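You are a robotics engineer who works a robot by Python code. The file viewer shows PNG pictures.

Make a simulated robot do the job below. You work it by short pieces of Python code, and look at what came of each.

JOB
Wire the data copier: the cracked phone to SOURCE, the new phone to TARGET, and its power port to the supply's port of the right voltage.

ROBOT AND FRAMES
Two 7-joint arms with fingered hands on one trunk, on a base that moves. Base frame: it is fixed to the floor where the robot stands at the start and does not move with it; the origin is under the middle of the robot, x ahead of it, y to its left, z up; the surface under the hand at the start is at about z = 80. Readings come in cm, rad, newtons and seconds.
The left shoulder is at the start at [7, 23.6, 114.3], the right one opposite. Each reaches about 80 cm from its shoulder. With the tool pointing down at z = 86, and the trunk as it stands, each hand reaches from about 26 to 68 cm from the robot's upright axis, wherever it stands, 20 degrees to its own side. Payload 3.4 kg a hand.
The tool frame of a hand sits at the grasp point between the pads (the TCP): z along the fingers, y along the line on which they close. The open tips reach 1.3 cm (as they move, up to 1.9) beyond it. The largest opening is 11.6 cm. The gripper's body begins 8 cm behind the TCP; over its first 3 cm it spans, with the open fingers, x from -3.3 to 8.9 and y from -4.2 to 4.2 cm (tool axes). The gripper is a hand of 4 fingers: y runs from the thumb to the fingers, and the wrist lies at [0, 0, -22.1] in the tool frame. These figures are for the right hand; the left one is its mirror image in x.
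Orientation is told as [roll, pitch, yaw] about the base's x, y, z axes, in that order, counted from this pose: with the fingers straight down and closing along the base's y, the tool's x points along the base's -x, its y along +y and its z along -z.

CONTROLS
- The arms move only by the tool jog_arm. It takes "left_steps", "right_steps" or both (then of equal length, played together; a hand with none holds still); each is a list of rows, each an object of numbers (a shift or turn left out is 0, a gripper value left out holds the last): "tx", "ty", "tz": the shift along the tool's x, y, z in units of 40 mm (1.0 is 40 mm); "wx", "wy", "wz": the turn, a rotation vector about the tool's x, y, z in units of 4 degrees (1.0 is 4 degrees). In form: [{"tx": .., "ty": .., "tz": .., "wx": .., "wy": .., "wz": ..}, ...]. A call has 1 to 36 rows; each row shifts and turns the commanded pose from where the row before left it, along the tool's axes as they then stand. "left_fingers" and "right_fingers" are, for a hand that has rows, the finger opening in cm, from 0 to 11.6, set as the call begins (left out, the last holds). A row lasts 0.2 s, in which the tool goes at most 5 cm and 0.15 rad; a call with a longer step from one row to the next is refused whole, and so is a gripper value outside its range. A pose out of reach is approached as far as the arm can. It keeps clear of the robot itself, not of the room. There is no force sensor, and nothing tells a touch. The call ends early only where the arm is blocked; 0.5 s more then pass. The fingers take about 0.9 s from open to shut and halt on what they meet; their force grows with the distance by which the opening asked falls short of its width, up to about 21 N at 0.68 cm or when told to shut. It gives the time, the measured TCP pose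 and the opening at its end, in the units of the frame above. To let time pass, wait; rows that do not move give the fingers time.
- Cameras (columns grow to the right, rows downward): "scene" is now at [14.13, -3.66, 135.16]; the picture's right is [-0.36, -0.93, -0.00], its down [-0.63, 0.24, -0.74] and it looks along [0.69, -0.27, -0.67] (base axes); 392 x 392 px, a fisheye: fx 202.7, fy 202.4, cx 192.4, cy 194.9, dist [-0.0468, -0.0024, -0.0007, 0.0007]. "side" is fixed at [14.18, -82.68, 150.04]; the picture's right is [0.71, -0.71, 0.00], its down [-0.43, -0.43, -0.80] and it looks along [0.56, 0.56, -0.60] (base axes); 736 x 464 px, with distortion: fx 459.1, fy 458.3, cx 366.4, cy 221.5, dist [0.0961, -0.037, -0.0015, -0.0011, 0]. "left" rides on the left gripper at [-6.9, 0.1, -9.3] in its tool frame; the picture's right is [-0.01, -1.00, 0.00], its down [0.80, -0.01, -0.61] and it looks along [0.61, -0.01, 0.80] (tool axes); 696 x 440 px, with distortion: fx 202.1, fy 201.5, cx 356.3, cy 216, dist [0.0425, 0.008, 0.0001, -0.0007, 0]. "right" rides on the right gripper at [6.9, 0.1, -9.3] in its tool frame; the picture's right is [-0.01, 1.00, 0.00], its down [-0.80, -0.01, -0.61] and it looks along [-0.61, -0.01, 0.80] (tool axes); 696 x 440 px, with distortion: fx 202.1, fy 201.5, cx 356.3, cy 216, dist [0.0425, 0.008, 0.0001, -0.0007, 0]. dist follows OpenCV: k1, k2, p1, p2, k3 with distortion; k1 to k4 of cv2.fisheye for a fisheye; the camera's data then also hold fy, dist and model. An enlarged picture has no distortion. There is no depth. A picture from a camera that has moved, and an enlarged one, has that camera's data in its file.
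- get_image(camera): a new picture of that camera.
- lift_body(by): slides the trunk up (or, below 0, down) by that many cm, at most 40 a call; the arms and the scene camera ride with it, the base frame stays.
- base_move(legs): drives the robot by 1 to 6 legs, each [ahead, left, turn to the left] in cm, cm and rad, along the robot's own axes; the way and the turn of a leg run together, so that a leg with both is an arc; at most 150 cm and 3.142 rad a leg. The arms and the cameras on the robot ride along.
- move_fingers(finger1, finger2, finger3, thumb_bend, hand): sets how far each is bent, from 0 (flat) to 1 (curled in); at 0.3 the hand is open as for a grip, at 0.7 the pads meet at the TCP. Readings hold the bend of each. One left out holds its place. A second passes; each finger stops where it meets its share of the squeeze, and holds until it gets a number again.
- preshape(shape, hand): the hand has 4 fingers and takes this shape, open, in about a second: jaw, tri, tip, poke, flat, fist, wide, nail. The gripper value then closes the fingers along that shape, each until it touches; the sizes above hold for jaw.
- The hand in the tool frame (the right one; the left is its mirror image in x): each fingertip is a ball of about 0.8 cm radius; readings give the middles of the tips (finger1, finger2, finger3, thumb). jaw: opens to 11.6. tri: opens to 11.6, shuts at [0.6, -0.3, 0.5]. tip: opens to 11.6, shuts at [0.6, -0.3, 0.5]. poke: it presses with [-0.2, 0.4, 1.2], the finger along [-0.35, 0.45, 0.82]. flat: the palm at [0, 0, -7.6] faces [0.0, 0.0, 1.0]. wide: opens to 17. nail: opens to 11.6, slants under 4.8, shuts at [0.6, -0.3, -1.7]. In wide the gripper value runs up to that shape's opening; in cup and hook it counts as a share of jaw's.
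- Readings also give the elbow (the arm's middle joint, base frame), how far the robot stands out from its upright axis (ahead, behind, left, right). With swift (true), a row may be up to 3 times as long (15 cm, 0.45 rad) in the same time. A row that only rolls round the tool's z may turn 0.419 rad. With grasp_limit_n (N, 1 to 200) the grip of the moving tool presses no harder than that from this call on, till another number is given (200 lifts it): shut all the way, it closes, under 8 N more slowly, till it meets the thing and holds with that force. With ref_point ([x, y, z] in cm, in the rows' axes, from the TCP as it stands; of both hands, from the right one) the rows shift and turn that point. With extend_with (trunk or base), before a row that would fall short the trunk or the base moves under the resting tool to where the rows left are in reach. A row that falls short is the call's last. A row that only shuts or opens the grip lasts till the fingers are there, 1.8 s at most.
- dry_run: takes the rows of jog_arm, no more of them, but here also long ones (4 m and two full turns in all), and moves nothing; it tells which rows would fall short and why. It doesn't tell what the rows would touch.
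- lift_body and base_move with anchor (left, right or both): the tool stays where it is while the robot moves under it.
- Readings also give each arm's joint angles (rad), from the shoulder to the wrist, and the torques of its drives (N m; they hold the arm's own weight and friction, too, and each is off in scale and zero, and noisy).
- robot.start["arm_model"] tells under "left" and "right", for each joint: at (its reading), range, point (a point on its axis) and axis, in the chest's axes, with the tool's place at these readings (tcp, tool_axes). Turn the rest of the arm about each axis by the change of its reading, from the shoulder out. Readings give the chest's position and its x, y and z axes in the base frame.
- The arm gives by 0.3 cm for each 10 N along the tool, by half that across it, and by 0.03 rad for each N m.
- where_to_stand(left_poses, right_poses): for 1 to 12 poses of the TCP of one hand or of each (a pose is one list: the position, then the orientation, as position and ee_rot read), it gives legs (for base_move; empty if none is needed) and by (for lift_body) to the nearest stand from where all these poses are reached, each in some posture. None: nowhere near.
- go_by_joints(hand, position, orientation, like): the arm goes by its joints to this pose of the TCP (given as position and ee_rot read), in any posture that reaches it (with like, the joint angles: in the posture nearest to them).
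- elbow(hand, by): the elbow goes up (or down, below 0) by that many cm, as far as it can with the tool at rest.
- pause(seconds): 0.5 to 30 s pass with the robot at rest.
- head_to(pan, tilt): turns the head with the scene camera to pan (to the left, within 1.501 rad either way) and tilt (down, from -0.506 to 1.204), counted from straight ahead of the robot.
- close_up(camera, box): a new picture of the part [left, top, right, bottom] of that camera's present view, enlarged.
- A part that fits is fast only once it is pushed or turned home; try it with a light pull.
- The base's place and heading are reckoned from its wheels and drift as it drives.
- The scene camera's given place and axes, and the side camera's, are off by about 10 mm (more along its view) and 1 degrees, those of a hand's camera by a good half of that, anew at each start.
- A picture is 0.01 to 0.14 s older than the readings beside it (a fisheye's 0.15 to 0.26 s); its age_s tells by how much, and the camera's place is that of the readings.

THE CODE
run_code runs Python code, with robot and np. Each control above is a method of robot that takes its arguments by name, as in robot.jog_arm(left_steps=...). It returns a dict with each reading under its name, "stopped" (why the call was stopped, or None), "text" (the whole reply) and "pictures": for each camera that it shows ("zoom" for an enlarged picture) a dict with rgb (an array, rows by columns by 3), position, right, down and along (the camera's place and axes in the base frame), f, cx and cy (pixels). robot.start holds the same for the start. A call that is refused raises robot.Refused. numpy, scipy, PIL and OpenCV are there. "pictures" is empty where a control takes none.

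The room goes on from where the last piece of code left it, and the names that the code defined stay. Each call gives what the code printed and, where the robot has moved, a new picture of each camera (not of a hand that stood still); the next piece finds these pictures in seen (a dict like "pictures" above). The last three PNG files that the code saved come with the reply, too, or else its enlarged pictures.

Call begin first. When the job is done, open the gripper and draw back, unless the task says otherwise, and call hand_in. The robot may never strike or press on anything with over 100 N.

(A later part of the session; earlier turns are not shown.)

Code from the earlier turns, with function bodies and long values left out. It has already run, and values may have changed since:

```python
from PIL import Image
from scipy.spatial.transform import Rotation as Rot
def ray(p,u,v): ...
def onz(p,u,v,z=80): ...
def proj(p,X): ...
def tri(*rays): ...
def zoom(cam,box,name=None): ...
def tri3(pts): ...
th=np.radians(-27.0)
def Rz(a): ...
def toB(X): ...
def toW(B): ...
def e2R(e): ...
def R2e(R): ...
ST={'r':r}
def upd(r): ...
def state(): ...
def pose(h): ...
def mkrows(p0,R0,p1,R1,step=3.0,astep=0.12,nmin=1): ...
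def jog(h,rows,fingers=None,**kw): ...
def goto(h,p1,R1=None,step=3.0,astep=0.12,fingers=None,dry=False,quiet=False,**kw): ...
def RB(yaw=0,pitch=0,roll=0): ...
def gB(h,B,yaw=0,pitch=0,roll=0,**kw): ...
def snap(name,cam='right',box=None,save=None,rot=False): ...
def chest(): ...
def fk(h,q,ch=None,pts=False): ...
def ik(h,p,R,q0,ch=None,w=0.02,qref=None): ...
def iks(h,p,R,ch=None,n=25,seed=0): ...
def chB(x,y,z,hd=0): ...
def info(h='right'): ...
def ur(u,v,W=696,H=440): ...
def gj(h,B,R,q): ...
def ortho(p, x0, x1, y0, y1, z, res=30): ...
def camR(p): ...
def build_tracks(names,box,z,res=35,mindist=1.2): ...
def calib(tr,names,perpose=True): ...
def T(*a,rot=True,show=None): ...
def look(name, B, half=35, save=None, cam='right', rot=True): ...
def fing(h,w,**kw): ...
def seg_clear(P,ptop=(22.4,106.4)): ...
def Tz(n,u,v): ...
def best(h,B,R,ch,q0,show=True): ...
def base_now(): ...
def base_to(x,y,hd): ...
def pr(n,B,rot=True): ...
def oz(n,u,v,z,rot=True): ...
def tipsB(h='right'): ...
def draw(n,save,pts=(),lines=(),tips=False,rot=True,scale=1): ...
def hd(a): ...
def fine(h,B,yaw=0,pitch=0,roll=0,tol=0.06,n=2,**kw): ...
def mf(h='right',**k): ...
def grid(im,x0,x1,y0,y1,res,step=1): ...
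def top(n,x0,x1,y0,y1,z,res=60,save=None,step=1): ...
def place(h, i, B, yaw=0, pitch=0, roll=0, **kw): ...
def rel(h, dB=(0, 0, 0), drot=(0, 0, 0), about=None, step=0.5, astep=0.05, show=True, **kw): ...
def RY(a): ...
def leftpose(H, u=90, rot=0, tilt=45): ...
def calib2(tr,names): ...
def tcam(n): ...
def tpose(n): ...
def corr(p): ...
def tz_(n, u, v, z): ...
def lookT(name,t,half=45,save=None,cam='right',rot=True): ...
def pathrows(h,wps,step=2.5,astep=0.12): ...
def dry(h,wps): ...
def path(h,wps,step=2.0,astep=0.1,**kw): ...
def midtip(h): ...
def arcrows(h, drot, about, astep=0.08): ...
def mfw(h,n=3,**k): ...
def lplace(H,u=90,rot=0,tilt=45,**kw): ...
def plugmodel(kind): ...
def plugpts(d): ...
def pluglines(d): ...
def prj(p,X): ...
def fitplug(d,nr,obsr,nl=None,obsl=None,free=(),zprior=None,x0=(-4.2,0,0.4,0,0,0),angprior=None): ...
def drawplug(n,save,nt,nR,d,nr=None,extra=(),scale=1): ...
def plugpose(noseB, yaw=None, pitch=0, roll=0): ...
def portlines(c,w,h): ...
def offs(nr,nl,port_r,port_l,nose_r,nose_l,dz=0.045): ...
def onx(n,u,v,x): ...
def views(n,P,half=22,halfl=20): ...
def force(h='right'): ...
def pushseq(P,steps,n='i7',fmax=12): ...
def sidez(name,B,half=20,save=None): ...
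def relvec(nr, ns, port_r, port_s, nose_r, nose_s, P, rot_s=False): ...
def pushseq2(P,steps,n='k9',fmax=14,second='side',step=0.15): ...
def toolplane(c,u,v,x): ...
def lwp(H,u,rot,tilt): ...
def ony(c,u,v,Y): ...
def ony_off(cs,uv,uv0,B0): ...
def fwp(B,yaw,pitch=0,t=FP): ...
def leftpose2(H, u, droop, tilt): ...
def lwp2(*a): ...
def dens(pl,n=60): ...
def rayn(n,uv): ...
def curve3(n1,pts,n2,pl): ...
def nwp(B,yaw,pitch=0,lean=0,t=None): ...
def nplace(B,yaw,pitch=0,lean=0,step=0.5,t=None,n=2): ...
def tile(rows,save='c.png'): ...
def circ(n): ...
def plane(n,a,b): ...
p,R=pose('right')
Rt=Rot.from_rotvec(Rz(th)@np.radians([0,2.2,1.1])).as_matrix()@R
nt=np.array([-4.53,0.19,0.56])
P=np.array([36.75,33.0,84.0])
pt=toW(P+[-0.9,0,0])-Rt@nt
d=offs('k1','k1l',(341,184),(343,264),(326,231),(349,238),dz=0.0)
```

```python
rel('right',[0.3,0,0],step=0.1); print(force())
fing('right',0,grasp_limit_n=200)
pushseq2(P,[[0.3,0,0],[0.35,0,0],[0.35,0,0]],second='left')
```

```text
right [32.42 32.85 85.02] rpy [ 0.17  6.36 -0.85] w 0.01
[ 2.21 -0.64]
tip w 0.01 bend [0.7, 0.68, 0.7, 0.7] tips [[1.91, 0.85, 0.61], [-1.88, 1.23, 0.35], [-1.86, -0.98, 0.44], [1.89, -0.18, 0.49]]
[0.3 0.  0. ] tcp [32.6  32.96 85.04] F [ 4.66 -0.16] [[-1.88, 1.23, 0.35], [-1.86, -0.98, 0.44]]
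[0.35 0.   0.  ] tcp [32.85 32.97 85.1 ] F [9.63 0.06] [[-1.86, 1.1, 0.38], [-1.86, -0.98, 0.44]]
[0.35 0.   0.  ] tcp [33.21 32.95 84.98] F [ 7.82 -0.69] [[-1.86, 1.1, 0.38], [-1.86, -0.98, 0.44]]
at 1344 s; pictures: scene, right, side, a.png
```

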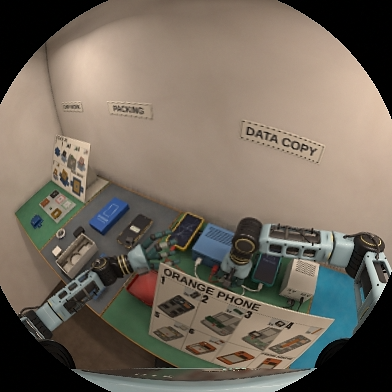

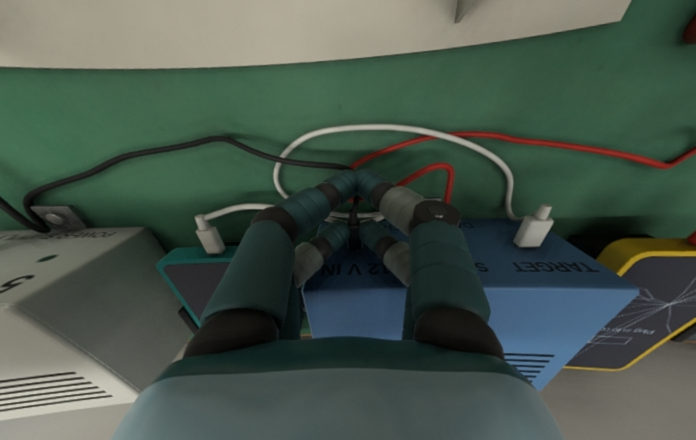

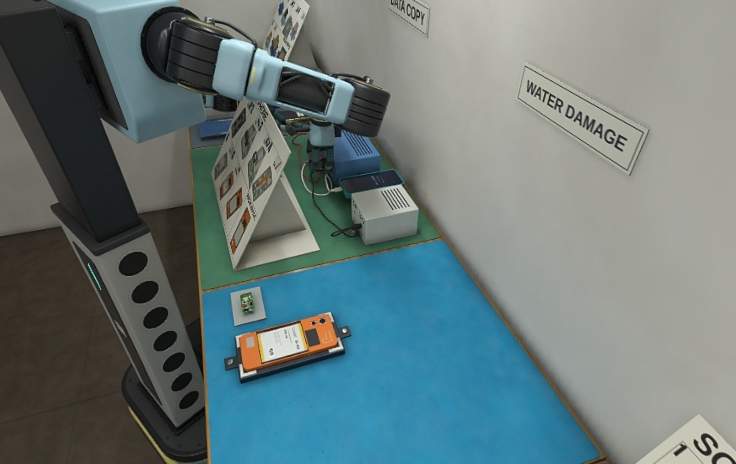

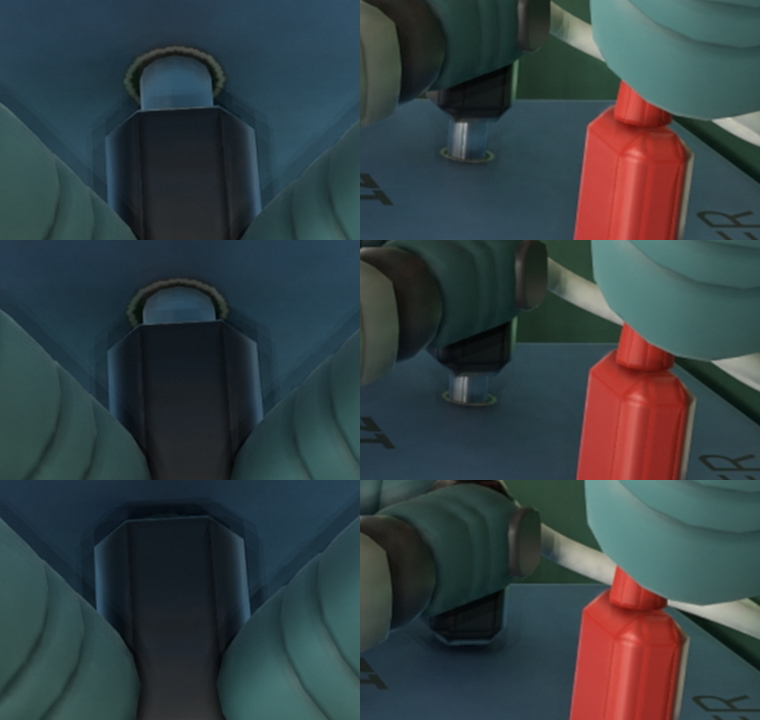

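```python
print('before',toB(pose('right')[0]),force(),ST['r']['right_fingertips'])
pushseq2(P,[[0.25,0,0],[0.2,0,0],[0.15,0,0]],second='left',fmax=13.5)
```

```text
before [33.21 32.95 84.98] [ 7.82 -0.69] [[1.91, 0.85, 0.61], [-1.86, 1.1, 0.38], [-1.86, -0.98, 0.44], [1.89, -0.18, 0.49]]
[0.25 0.   0.  ] tcp [33.26 32.96 84.98] F [12.52 -1.01] [[-1.86, 1.1, 0.38], [-1.86, -0.98, 0.44]]
[0.2 0.  0. ] tcp [33.27 32.84 84.91] F [14.25 -1.2 ] [[-1.86, 1.17, 0.39], [-1.86, -0.98, 0.44]]
at 1345 s; pictures: scene, side, a.png
```

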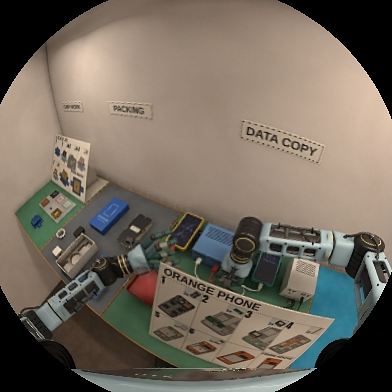

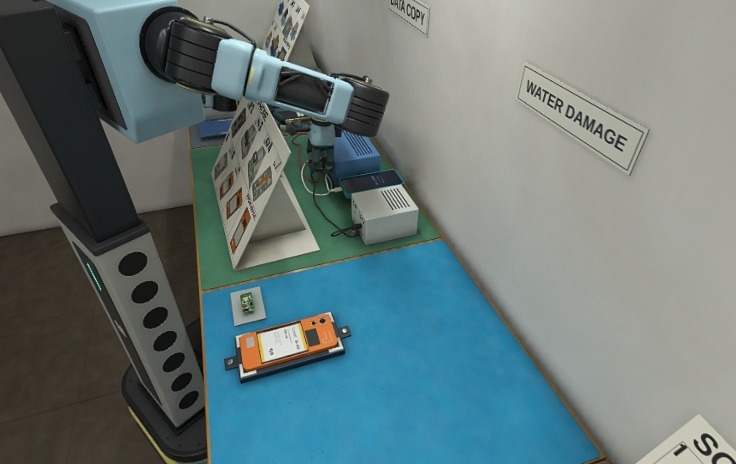

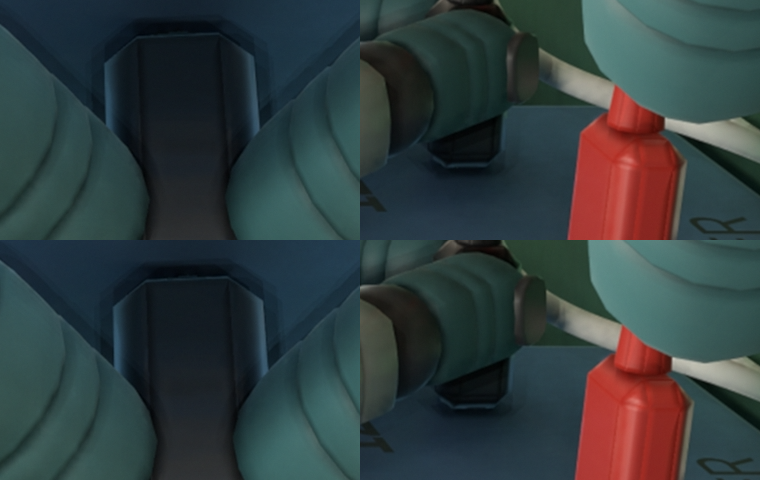

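```python
pushseq2(P,[[-0.8,0,0],[-0.35,0,0]],second='left',fmax=20)
a=np.array(Image.open('a.png'))
pushseq2(P,[[0.7,0,0],[0.42,0,0]],second='left',fmax=20)
b=np.array(Image.open('a.png')); Image.fromarray(np.vstack([a,b])).save('a.png')
```

```text
[-0.8  0.   0. ] tcp [33.3  32.88 84.89] F [ 2.42 -1.16] [[-1.9, 1.16, 0.44], [-1.86, -0.98, 0.44]]
[-0.35  0.    0.  ] tcp [33.18 32.99 84.91] F [-3.06 -1.27] [[-1.93, 1.15, 0.45], [-1.86, -0.98, 0.44]]
[0.7 0.  0. ] tcp [33.13 32.81 84.99] F [ 6.08 -2.62] [[-1.93, 1.15, 0.45], [-1.86, -0.98, 0.44]]
[0.42 0.   0.  ] tcp [33.23 32.79 84.95] F [12.73 -0.94] [[-1.93, 1.15, 0.45], [-1.86, -0.98, 0.44]]
at 1350 s; pictures: scene, side, a.png
```

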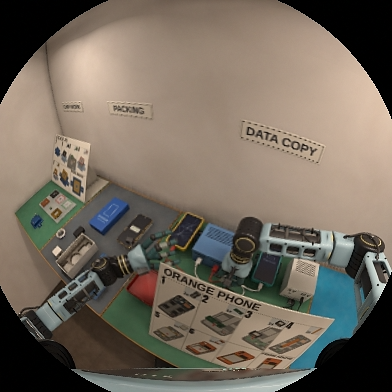

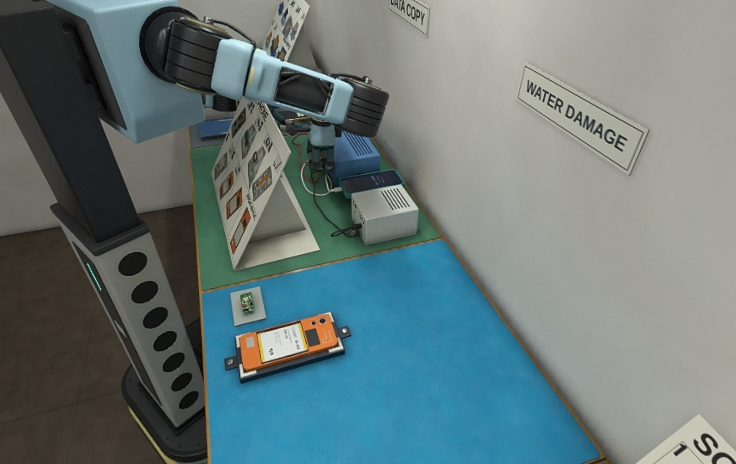

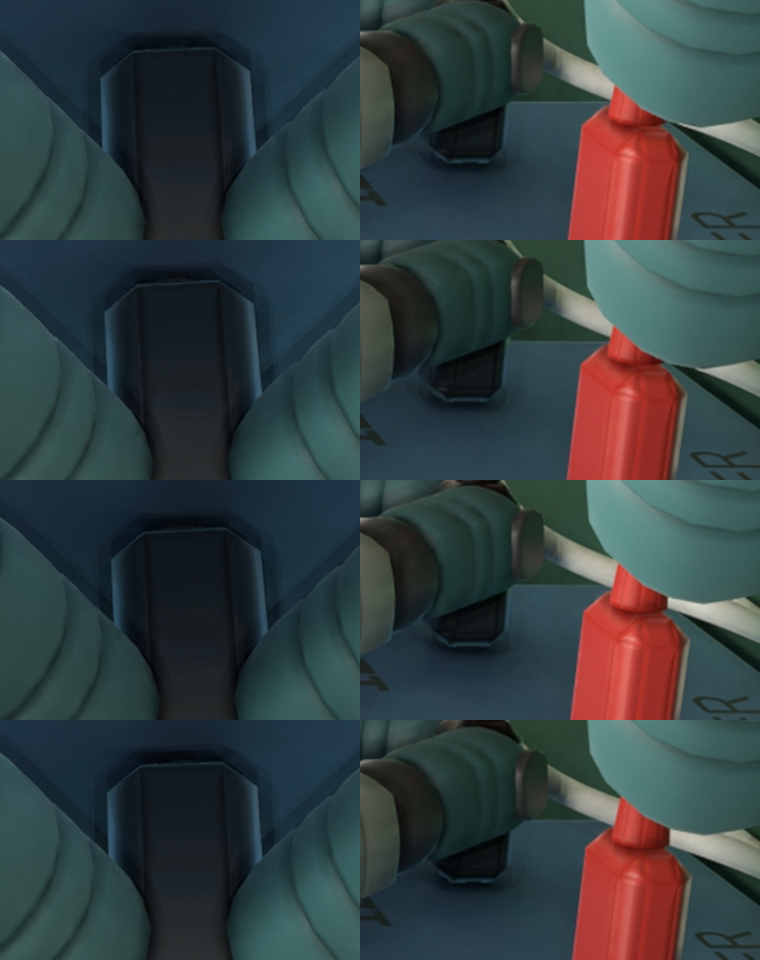

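```python
rel('right',[-0.85,0,0],step=0.15); print(force())
fing('right',2.6)
rel('right',[-0.4,0,1.5],step=0.4); print(force())
sidez('k2s',P+[-3,0,0],16); lookT('w5',[0,0,1.5],90)
rel('right',[0,0,3.5],step=0.7)
look('k1',P+[-1.2,0,0],28); look('k1l',P+[-1,0,0],9,cam='left')
tile([['w5','k2s'],['k1','k1l']])
```

```text
right [33.08 32.95 84.95] rpy [ 0.23  6.47 -0.73] w 0.01
[ 1.72 -1.92]
tip w 2.66 bend [0.61, 0.61, 0.61, 0.61] tips [[1.95, 2.04, 0.49], [-1.91, 2.26, 0.47], [-1.9, -2.1, 0.42], [1.94, -2.07, 0.5]]
right [32.74 32.86 86.54] rpy [ 0.11  6.36 -0.85] w 2.67
[-0.66 -0.51]
right [32.65 32.89 89.87] rpy [ 0.23  6.36 -0.85] w 2.67
at 1355 s; pictures: scene, right, side, c.png
```

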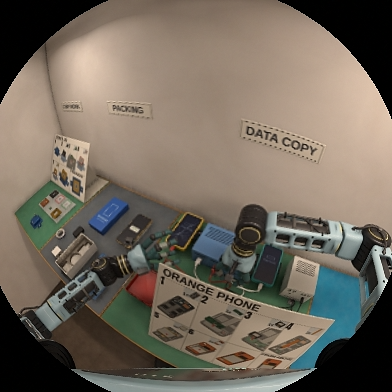

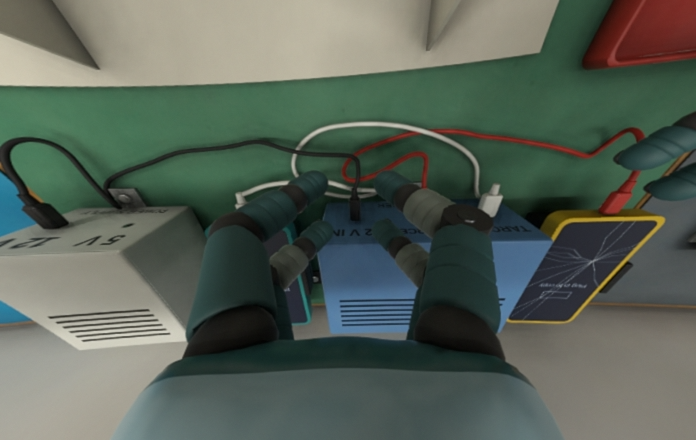

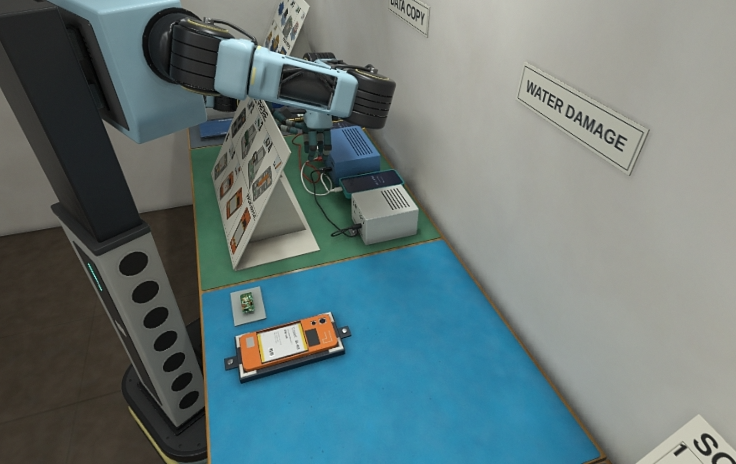

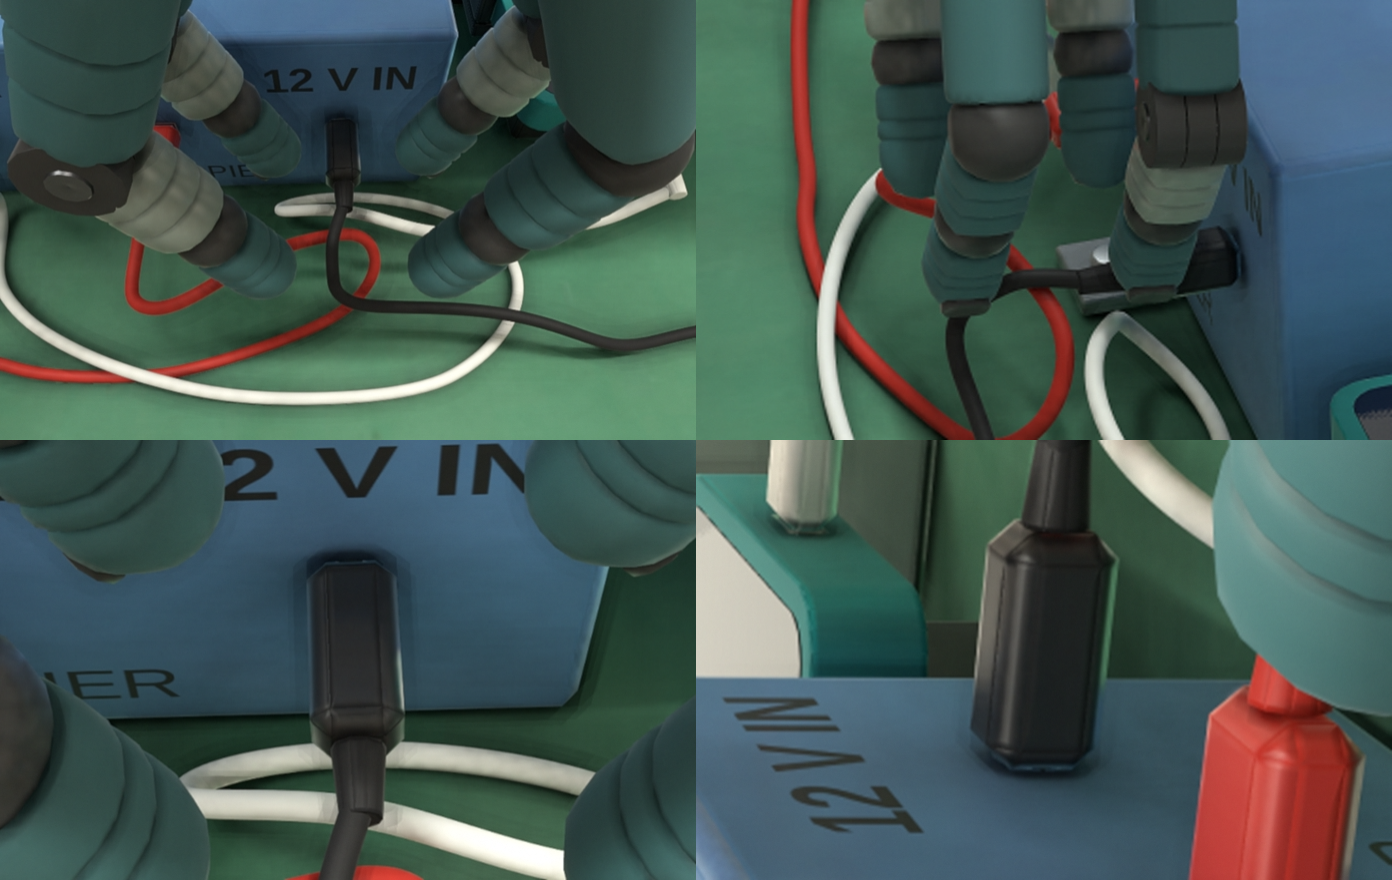

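```python
import inspect
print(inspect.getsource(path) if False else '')
try:
    info()
except Exception as e:
    print('info',e)
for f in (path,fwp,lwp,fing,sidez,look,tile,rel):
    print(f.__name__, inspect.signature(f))
```

```text
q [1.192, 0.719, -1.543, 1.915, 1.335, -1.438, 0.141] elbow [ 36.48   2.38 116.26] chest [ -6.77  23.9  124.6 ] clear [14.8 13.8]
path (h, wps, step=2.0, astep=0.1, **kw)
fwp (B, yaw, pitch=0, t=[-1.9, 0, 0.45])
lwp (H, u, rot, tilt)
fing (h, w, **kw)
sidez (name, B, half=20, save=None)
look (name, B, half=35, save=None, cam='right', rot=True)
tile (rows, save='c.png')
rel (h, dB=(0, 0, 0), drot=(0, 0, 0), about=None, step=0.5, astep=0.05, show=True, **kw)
at 1355 s; pictures: none, as the robot has not moved
```

```python
for h in ('left','right'):
    try:
        print(h, pose(h))
    except Exception as e: print(e)
r=path('right',[fwp([35.5,32.9,92.5],0),fwp([38,31,97],0),fwp([39,25,102],0)])
info()
```

```text
left (array([88.73, 19.09, 94.14]), array([[-0.88,  0.  ,  0.47],
       [-0.47, -0.  , -0.88],
       [ 0.  , -1.  ,  0.  ]]))
right (array([81.52,  1.48, 89.87]), array([[-0.88,  0.47, -0.1 ],
       [ 0.46,  0.88,  0.06],
       [ 0.11,  0.  , -0.99]]))
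right [ 37.28  24.84 102.42] rpy [0.06 0.23 0.3 ] | []
q [1.379, 1.045, -1.358, 2.162, 1.517, -1.66, 0.028] elbow [ 34.98  -5.5  122.07] chest [ -6.77  23.86 124.6 ] clear [21.2 17.6]
q [1.379, 1.045, -1.358, 2.162, 1.517, -1.66, 0.028] elbow [ 34.98  -5.5  122.07] chest [ -6.77  23.86 124.6 ] clear [21.2 17.6]
at 1357 s; pictures: scene, right, side
```

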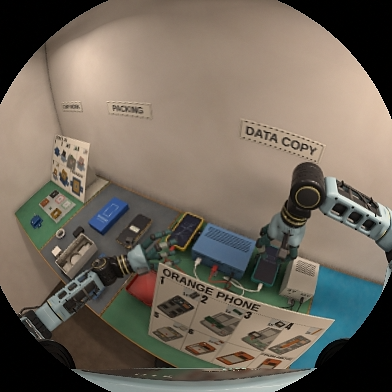

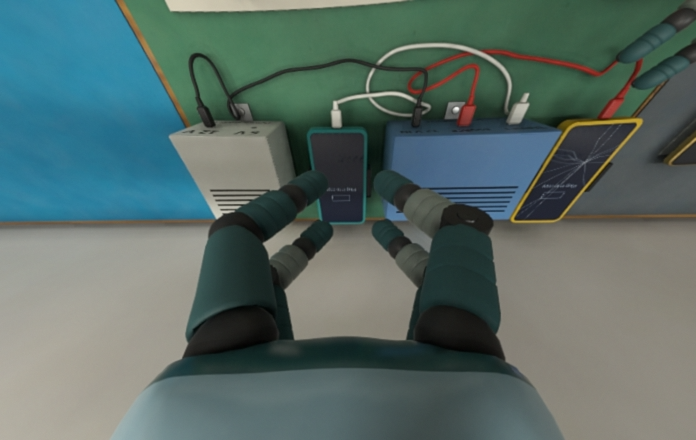

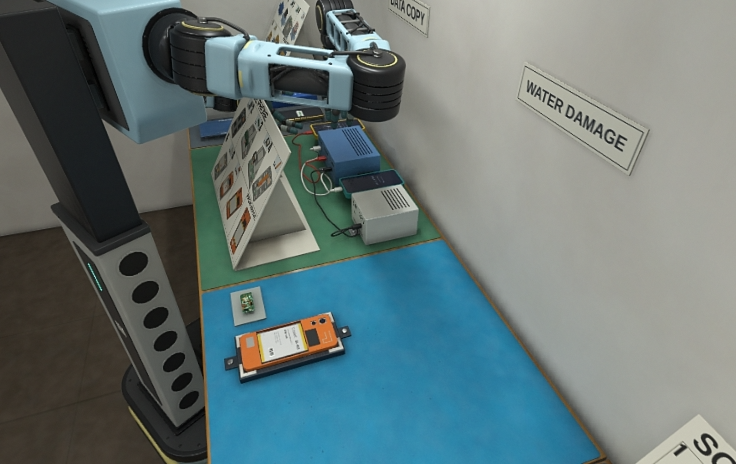

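```python
P={'tg':(35.5,45.36,83.9),'src':(35.5,39.15,83.95),'in':(35.5,33,84),'teal':(35.5,22.7,83.95),'yel':(35.5,55.7,83.9),'sup':(35.5,6.43,83.83)}
for k,v in P.items():
    look(k,v,half=30)
tile([['yel','tg','src'],['in','teal','sup']])
```

```text
at 1357 s; pictures: none, as the robot has not moved
```

View /tmp/c.png

```text
The path /tmp/c.png does not exist. Please provide a valid path.
```

```python
import os
print(os.getcwd(), [f for f in os.listdir('.') if f.endswith('.png')][:40])
from PIL import Image
im=Image.open('c.png'); print(im.size); im.save('final1.png')
```

```text
/workdir/runs/start0 ['a.png', 'c.png', 'b.png']
(2088, 880)
at 1357 s; pictures: none, as the robot has not moved
```

View /workdir/runs/start0/final1.png

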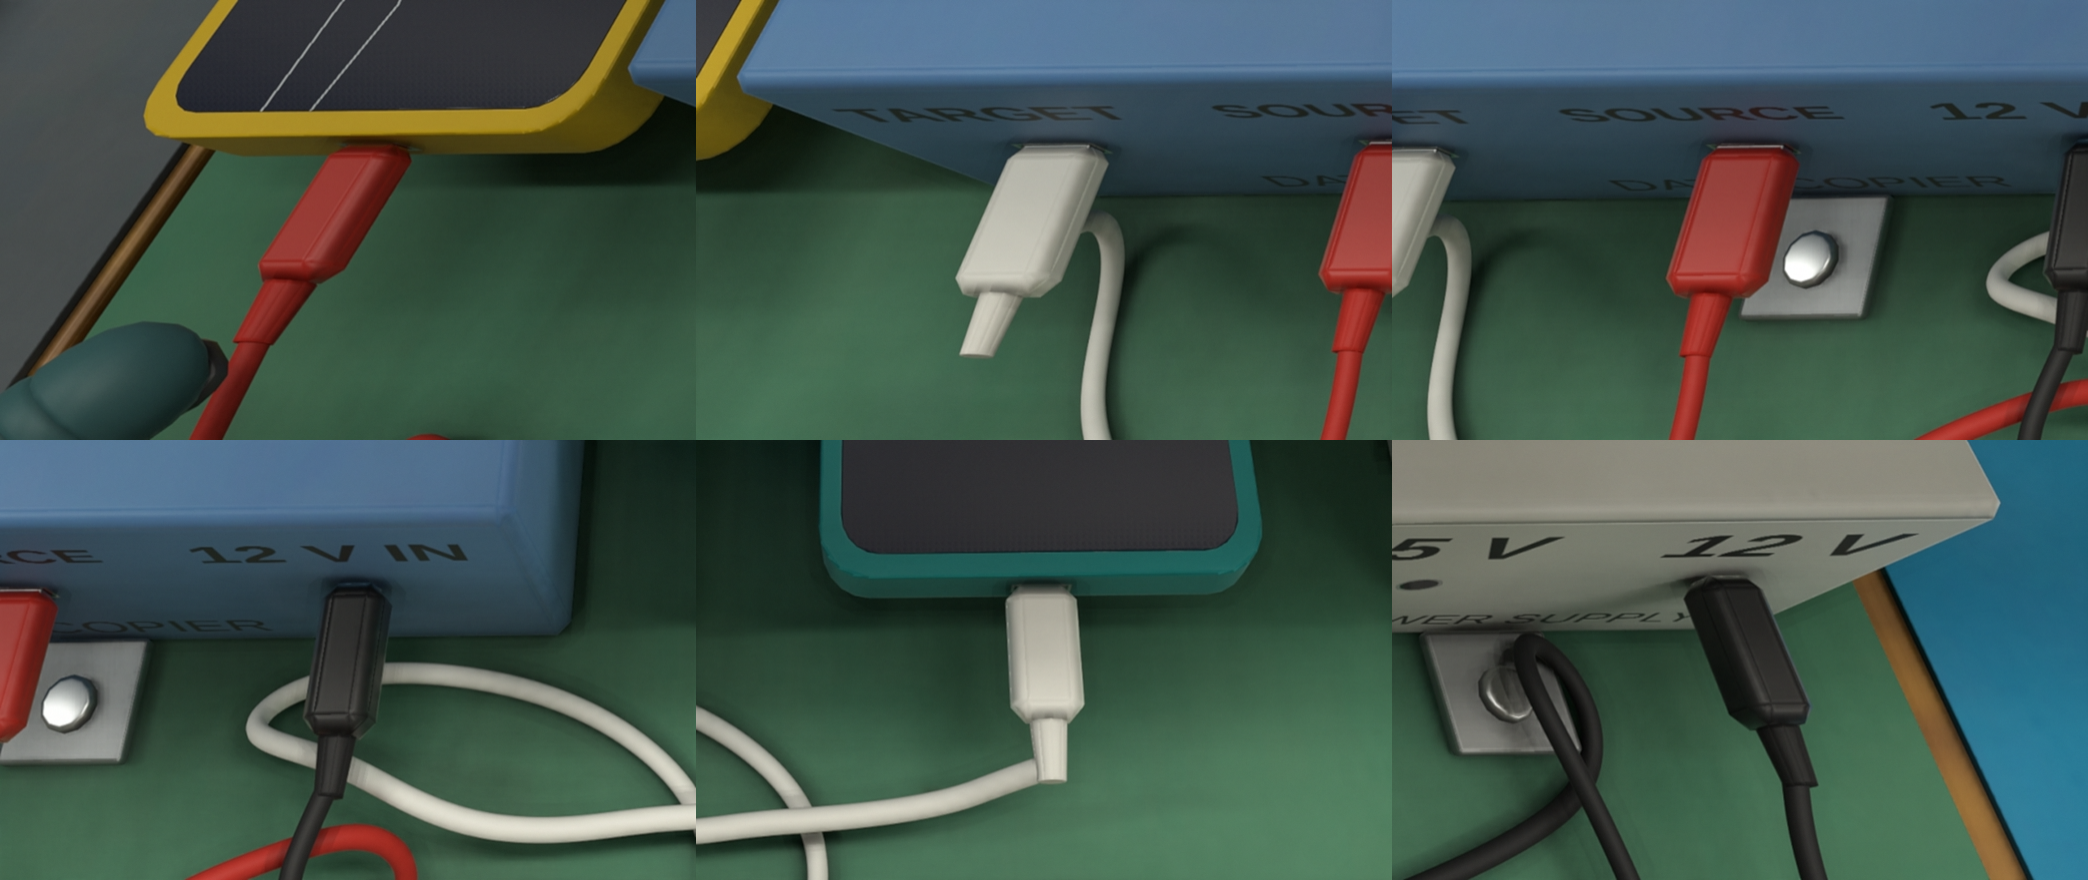

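```python
look('l1',(33.5,45.36,83),half=45,cam='left')
sidez('s1',(34,42,83),half=25)
sidez('s2',(35,22.7,83.5),half=20)
sidez('s3',(35,6.4,83.5),half=20)
tile([['l1','s1'],['s2','s3']],save='final2.png')
print(tipsB('left'))
print(dry('left',[lwp([31,54,98],85,-90,30),lwp([31,60,102],85,-90,30)]))
```

```text
[[32.8  53.14 87.81]
 [30.53 50.07 87.83]
 [30.49 50.1  99.46]
 [32.7  53.14 99.51]]
every row is in reach
None
at 1357 s; pictures: scene, side, final2.png
```

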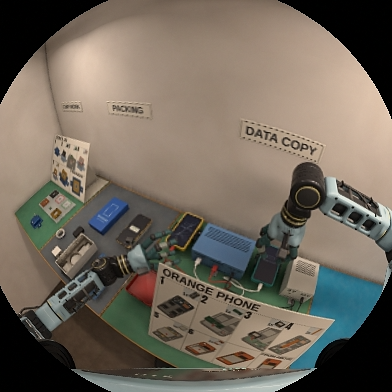

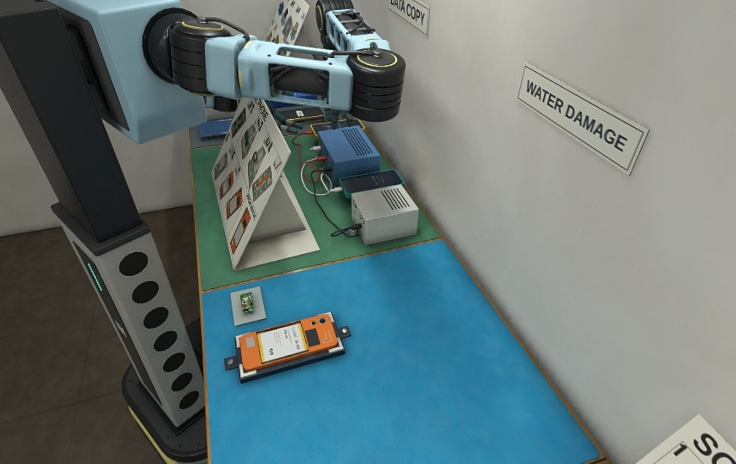

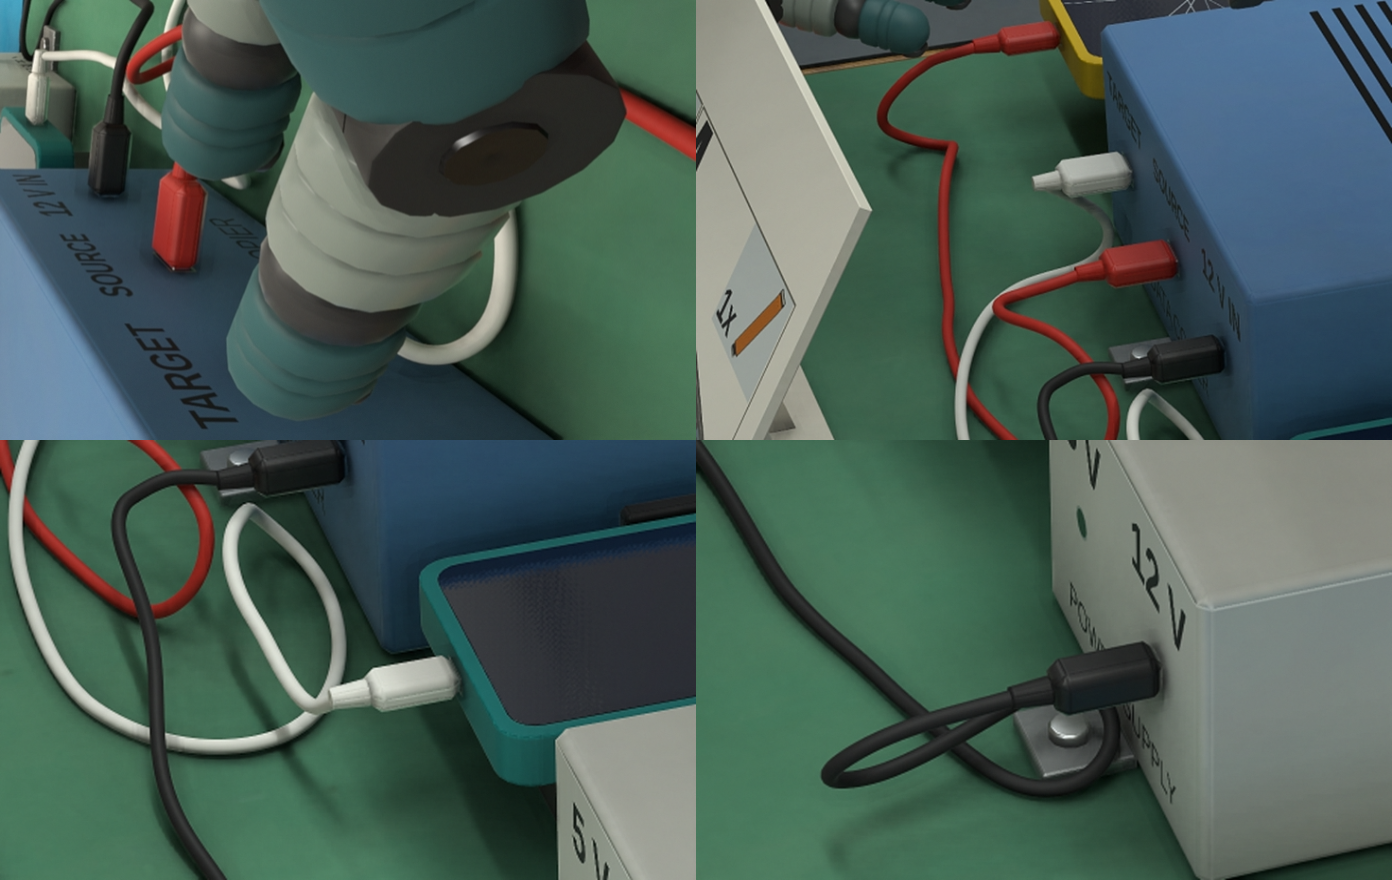

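View /workdir/runs/start0/final2.png

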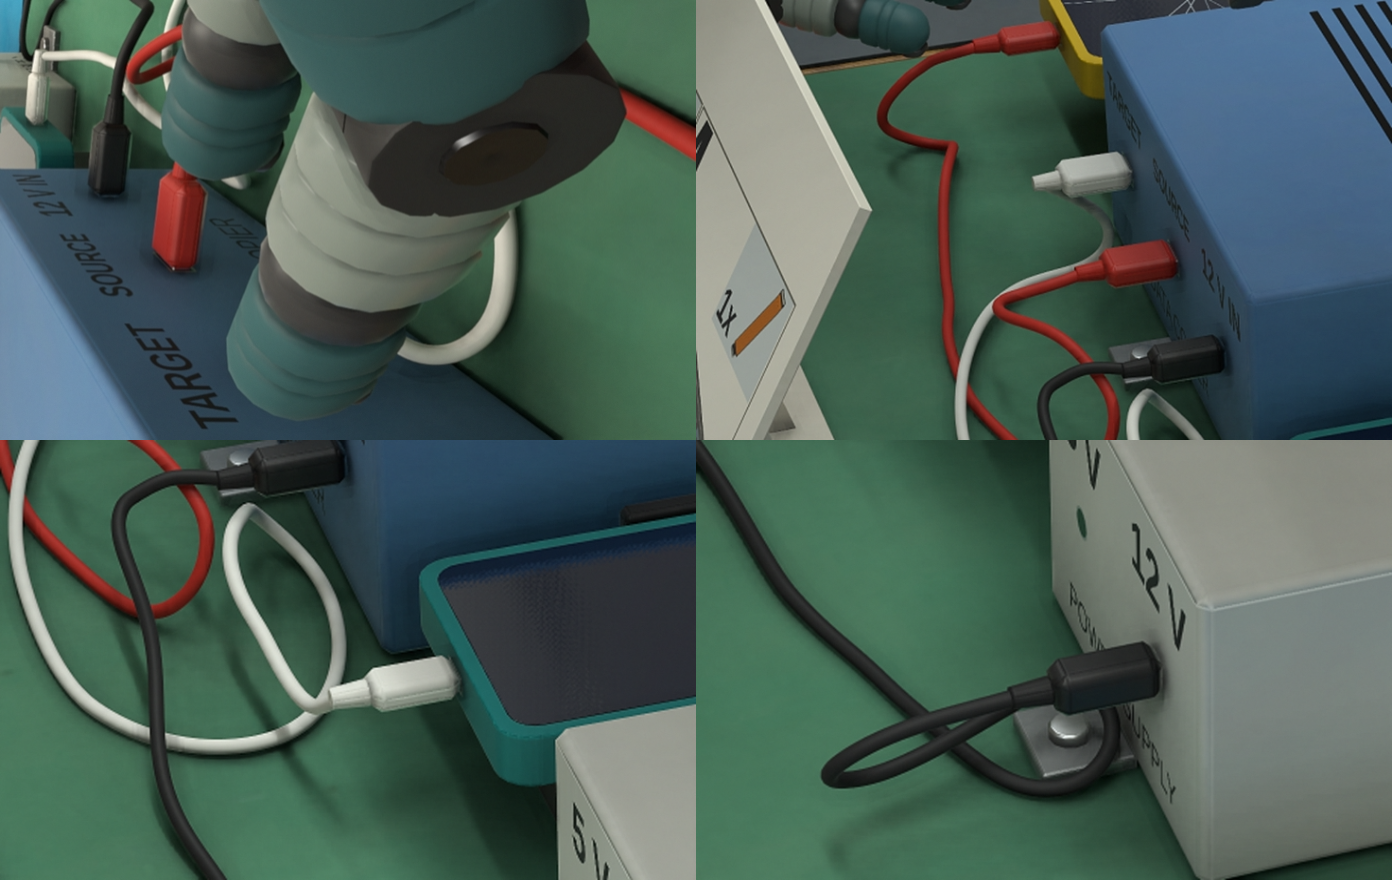

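```python
path('left',[lwp([31,54,98],85,-90,30),lwp([31,60,102],85,-90,30)])
path('right',[fwp([39,24,106],0)])
fing('right',8)
info()
look('a1',(45,22.7,84.6),half=45)
look('a2',(45,55.7,84.6),half=45)
look('a3',(36,36,84),half=150)
look('a4',(34,42,83),half=70,cam='left')
tile([['a1','a2'],['a3','a4']],save='final3.png')
```

```text
left [ 31.59  61.7  102.13] rpy [-90.18   0.06  55.02] | []
q [0.225, 0.901, -0.511, 1.674, -0.536, 0.723, -1.754] elbow [-16.45  68.91 107.13] chest [ -6.77  23.9  124.6 ] clear [26.8 36.7]
right [ 37.06  23.88 106.54] rpy [ 0.11 -0.06 -0.33] | []
q [1.491, 1.077, -1.33, 2.182, 1.634, -1.728, 0.04] elbow [ 35.05  -6.14 123.83] chest [ -6.67  23.88 124.35] clear [23.1 18.3]
tip w 7.98 bend [0.43, 0.43, 0.43, 0.42] tips [[1.94, 4.74, 0.49], [-1.86, 4.66, 0.51], [-1.91, -4.71, 0.43], [1.89, -4.8, 0.45]]
q [1.491, 1.075, -1.33, 2.182, 1.634, -1.73, 0.04] elbow [ 35.05  -6.14 123.83] chest [ -6.66  23.89 124.36] clear [23.1 18.3]
at 1361 s; pictures: scene, right, left, side, final3.png
```

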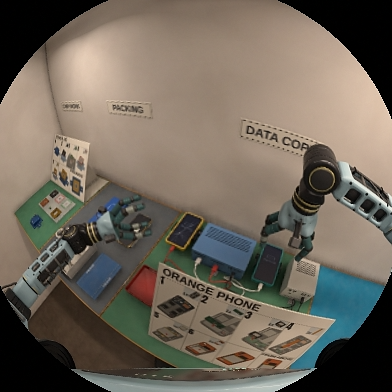

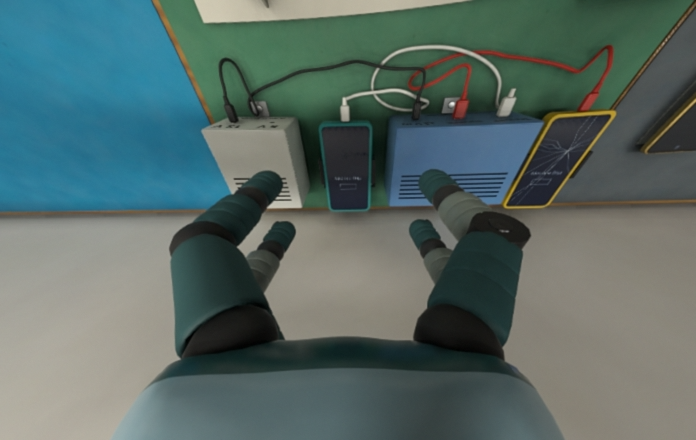

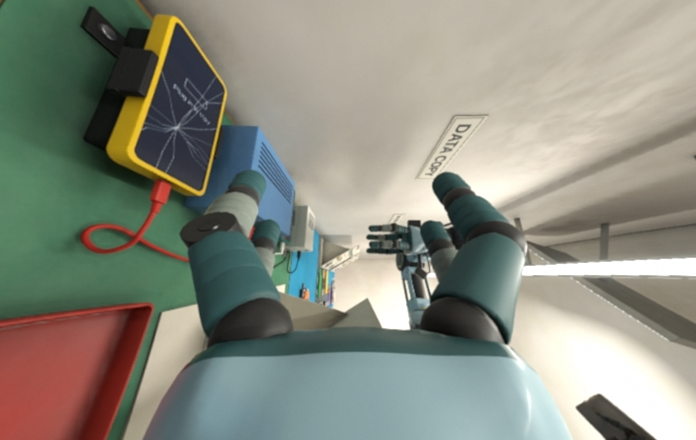

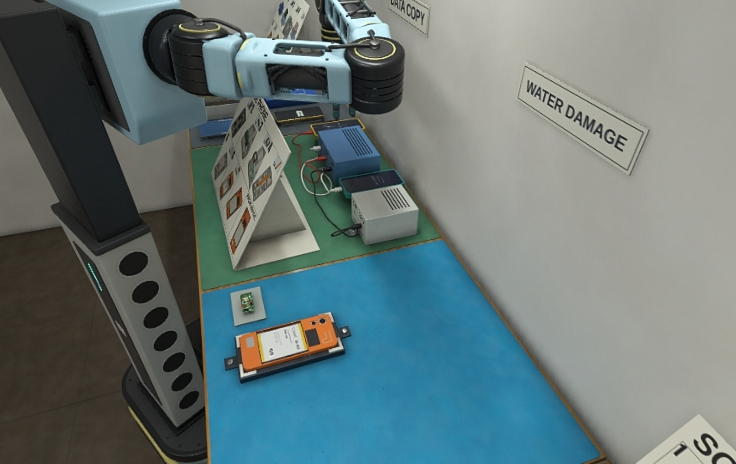

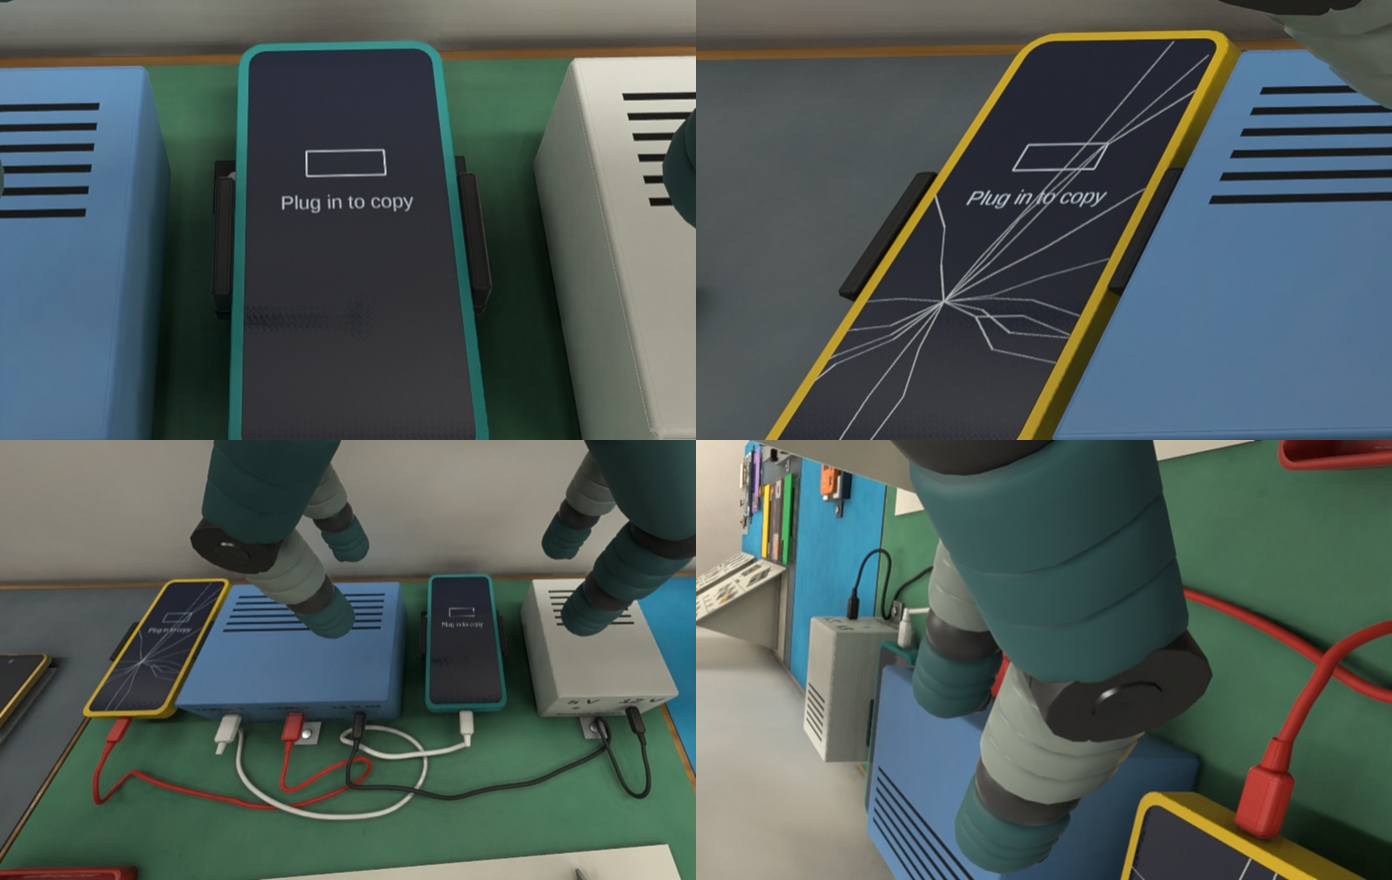

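```python
w=[fwp([45,30,102],0),fwp([45,39,98],0)]
dry('right',w)
path('right',w)
P2={'tg':(36.3,45.36,83.9),'src':(36.3,39.15,83.95),'in':(36.3,33,84),'teal':(36.3,22.7,83.95),'yel':(36.3,55.7,83.9),'sup':(36.3,6.43,83.83)}
for k in ('yel','tg','src','in'):
    look(k,P2[k],half=22)
tile([['yel','tg'],['src','in']],save='final4.png')
```

```text
every row is in reach
right [43.07 39.32 98.64] rpy [-0.06 -0.29  0.19] | []
q [1.401, 0.497, -1.456, 1.506, 1.412, -1.592, -0.075] elbow [ 37.66   9.23 120.65] chest [ -6.7   23.99 124.46] clear [20.8 16.2]
at 1364 s; pictures: scene, right, side, final4.png
```

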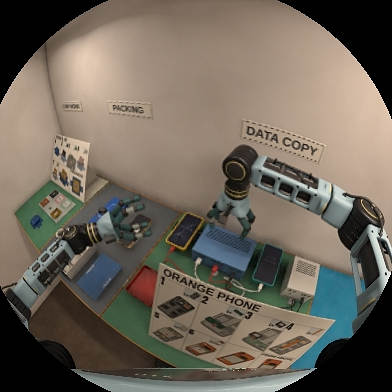

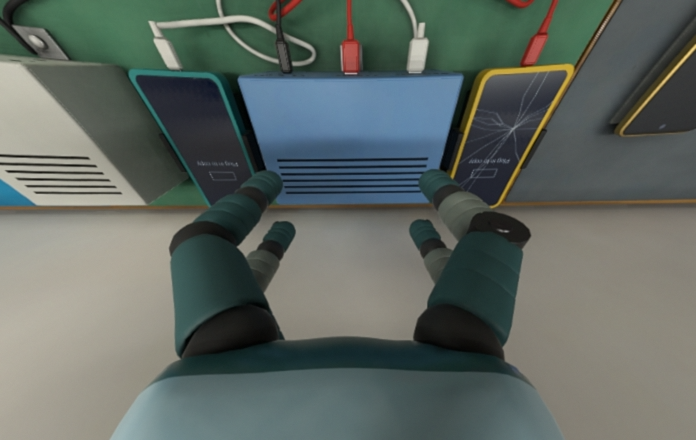

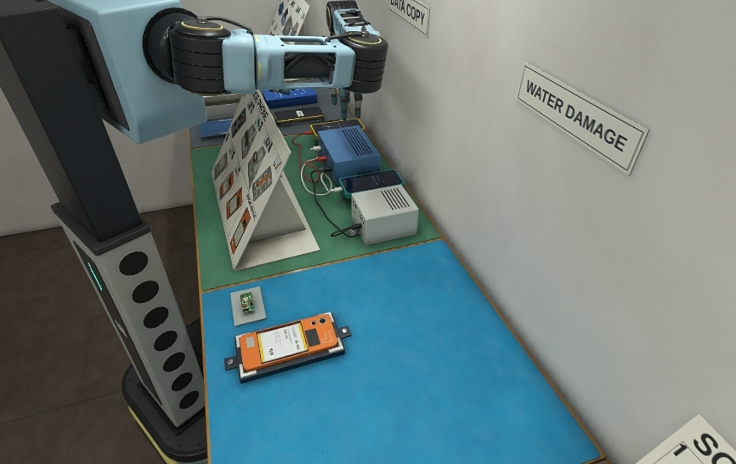

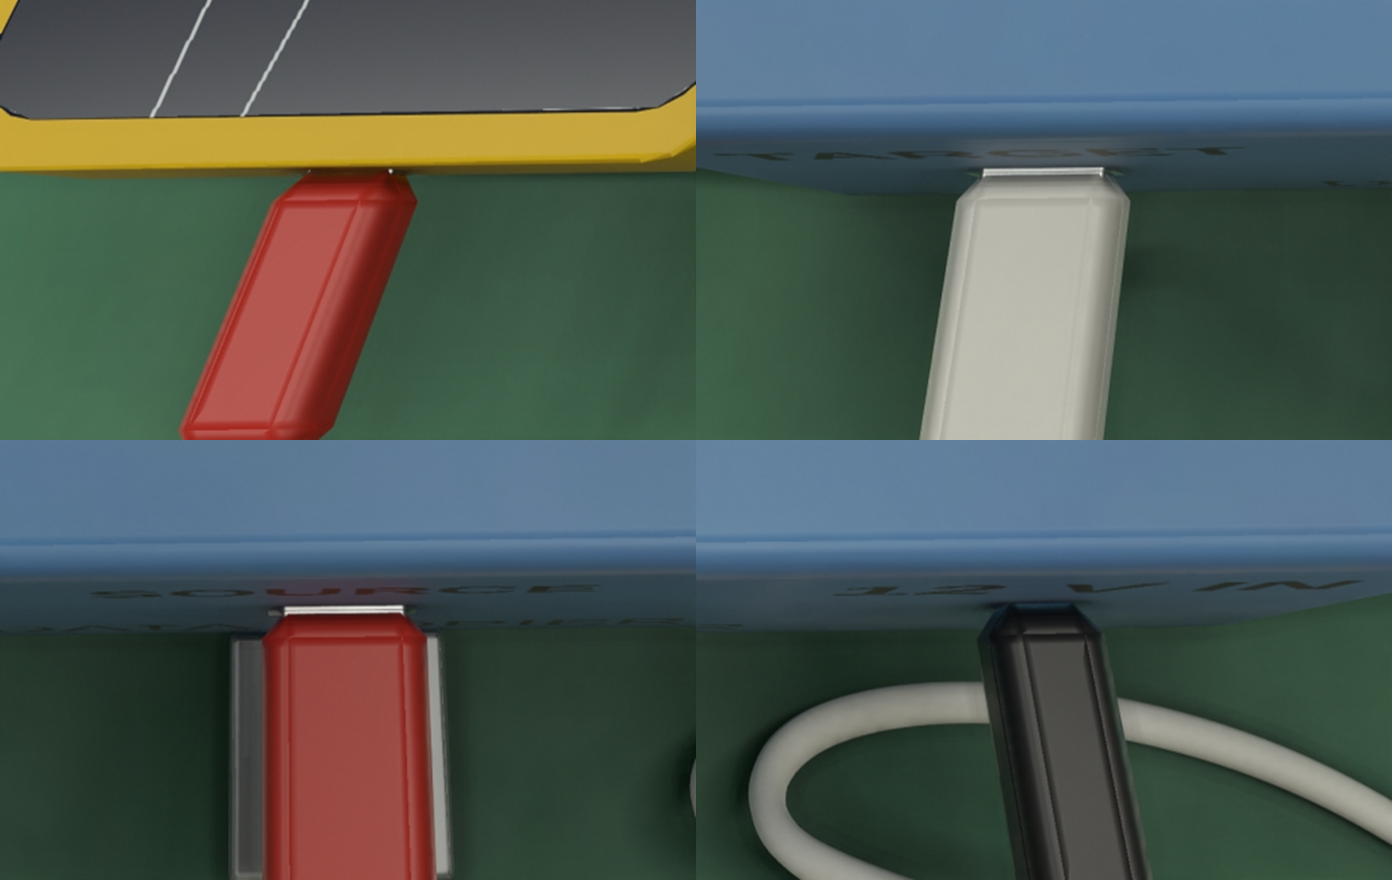

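```python
w=[fwp([45,15,99],0)]
dry('right',w)
path('right',w)
for k in ('teal','sup'):
    look(k,P2[k],half=22)
tile([['teal','sup']],save='final5.png')
```

```text
every row is in reach
right [43.26 14.82 99.28] rpy [0.   0.   0.13] | []
q [1.283, 1.37, -1.377, 2.103, 1.477, -1.522, -0.344] elbow [ 29.86 -12.89 122.96] chest [ -6.75  23.79 125.02] clear [21.6 19.5]
at 1367 s; pictures: scene, right, side, final5.png
```

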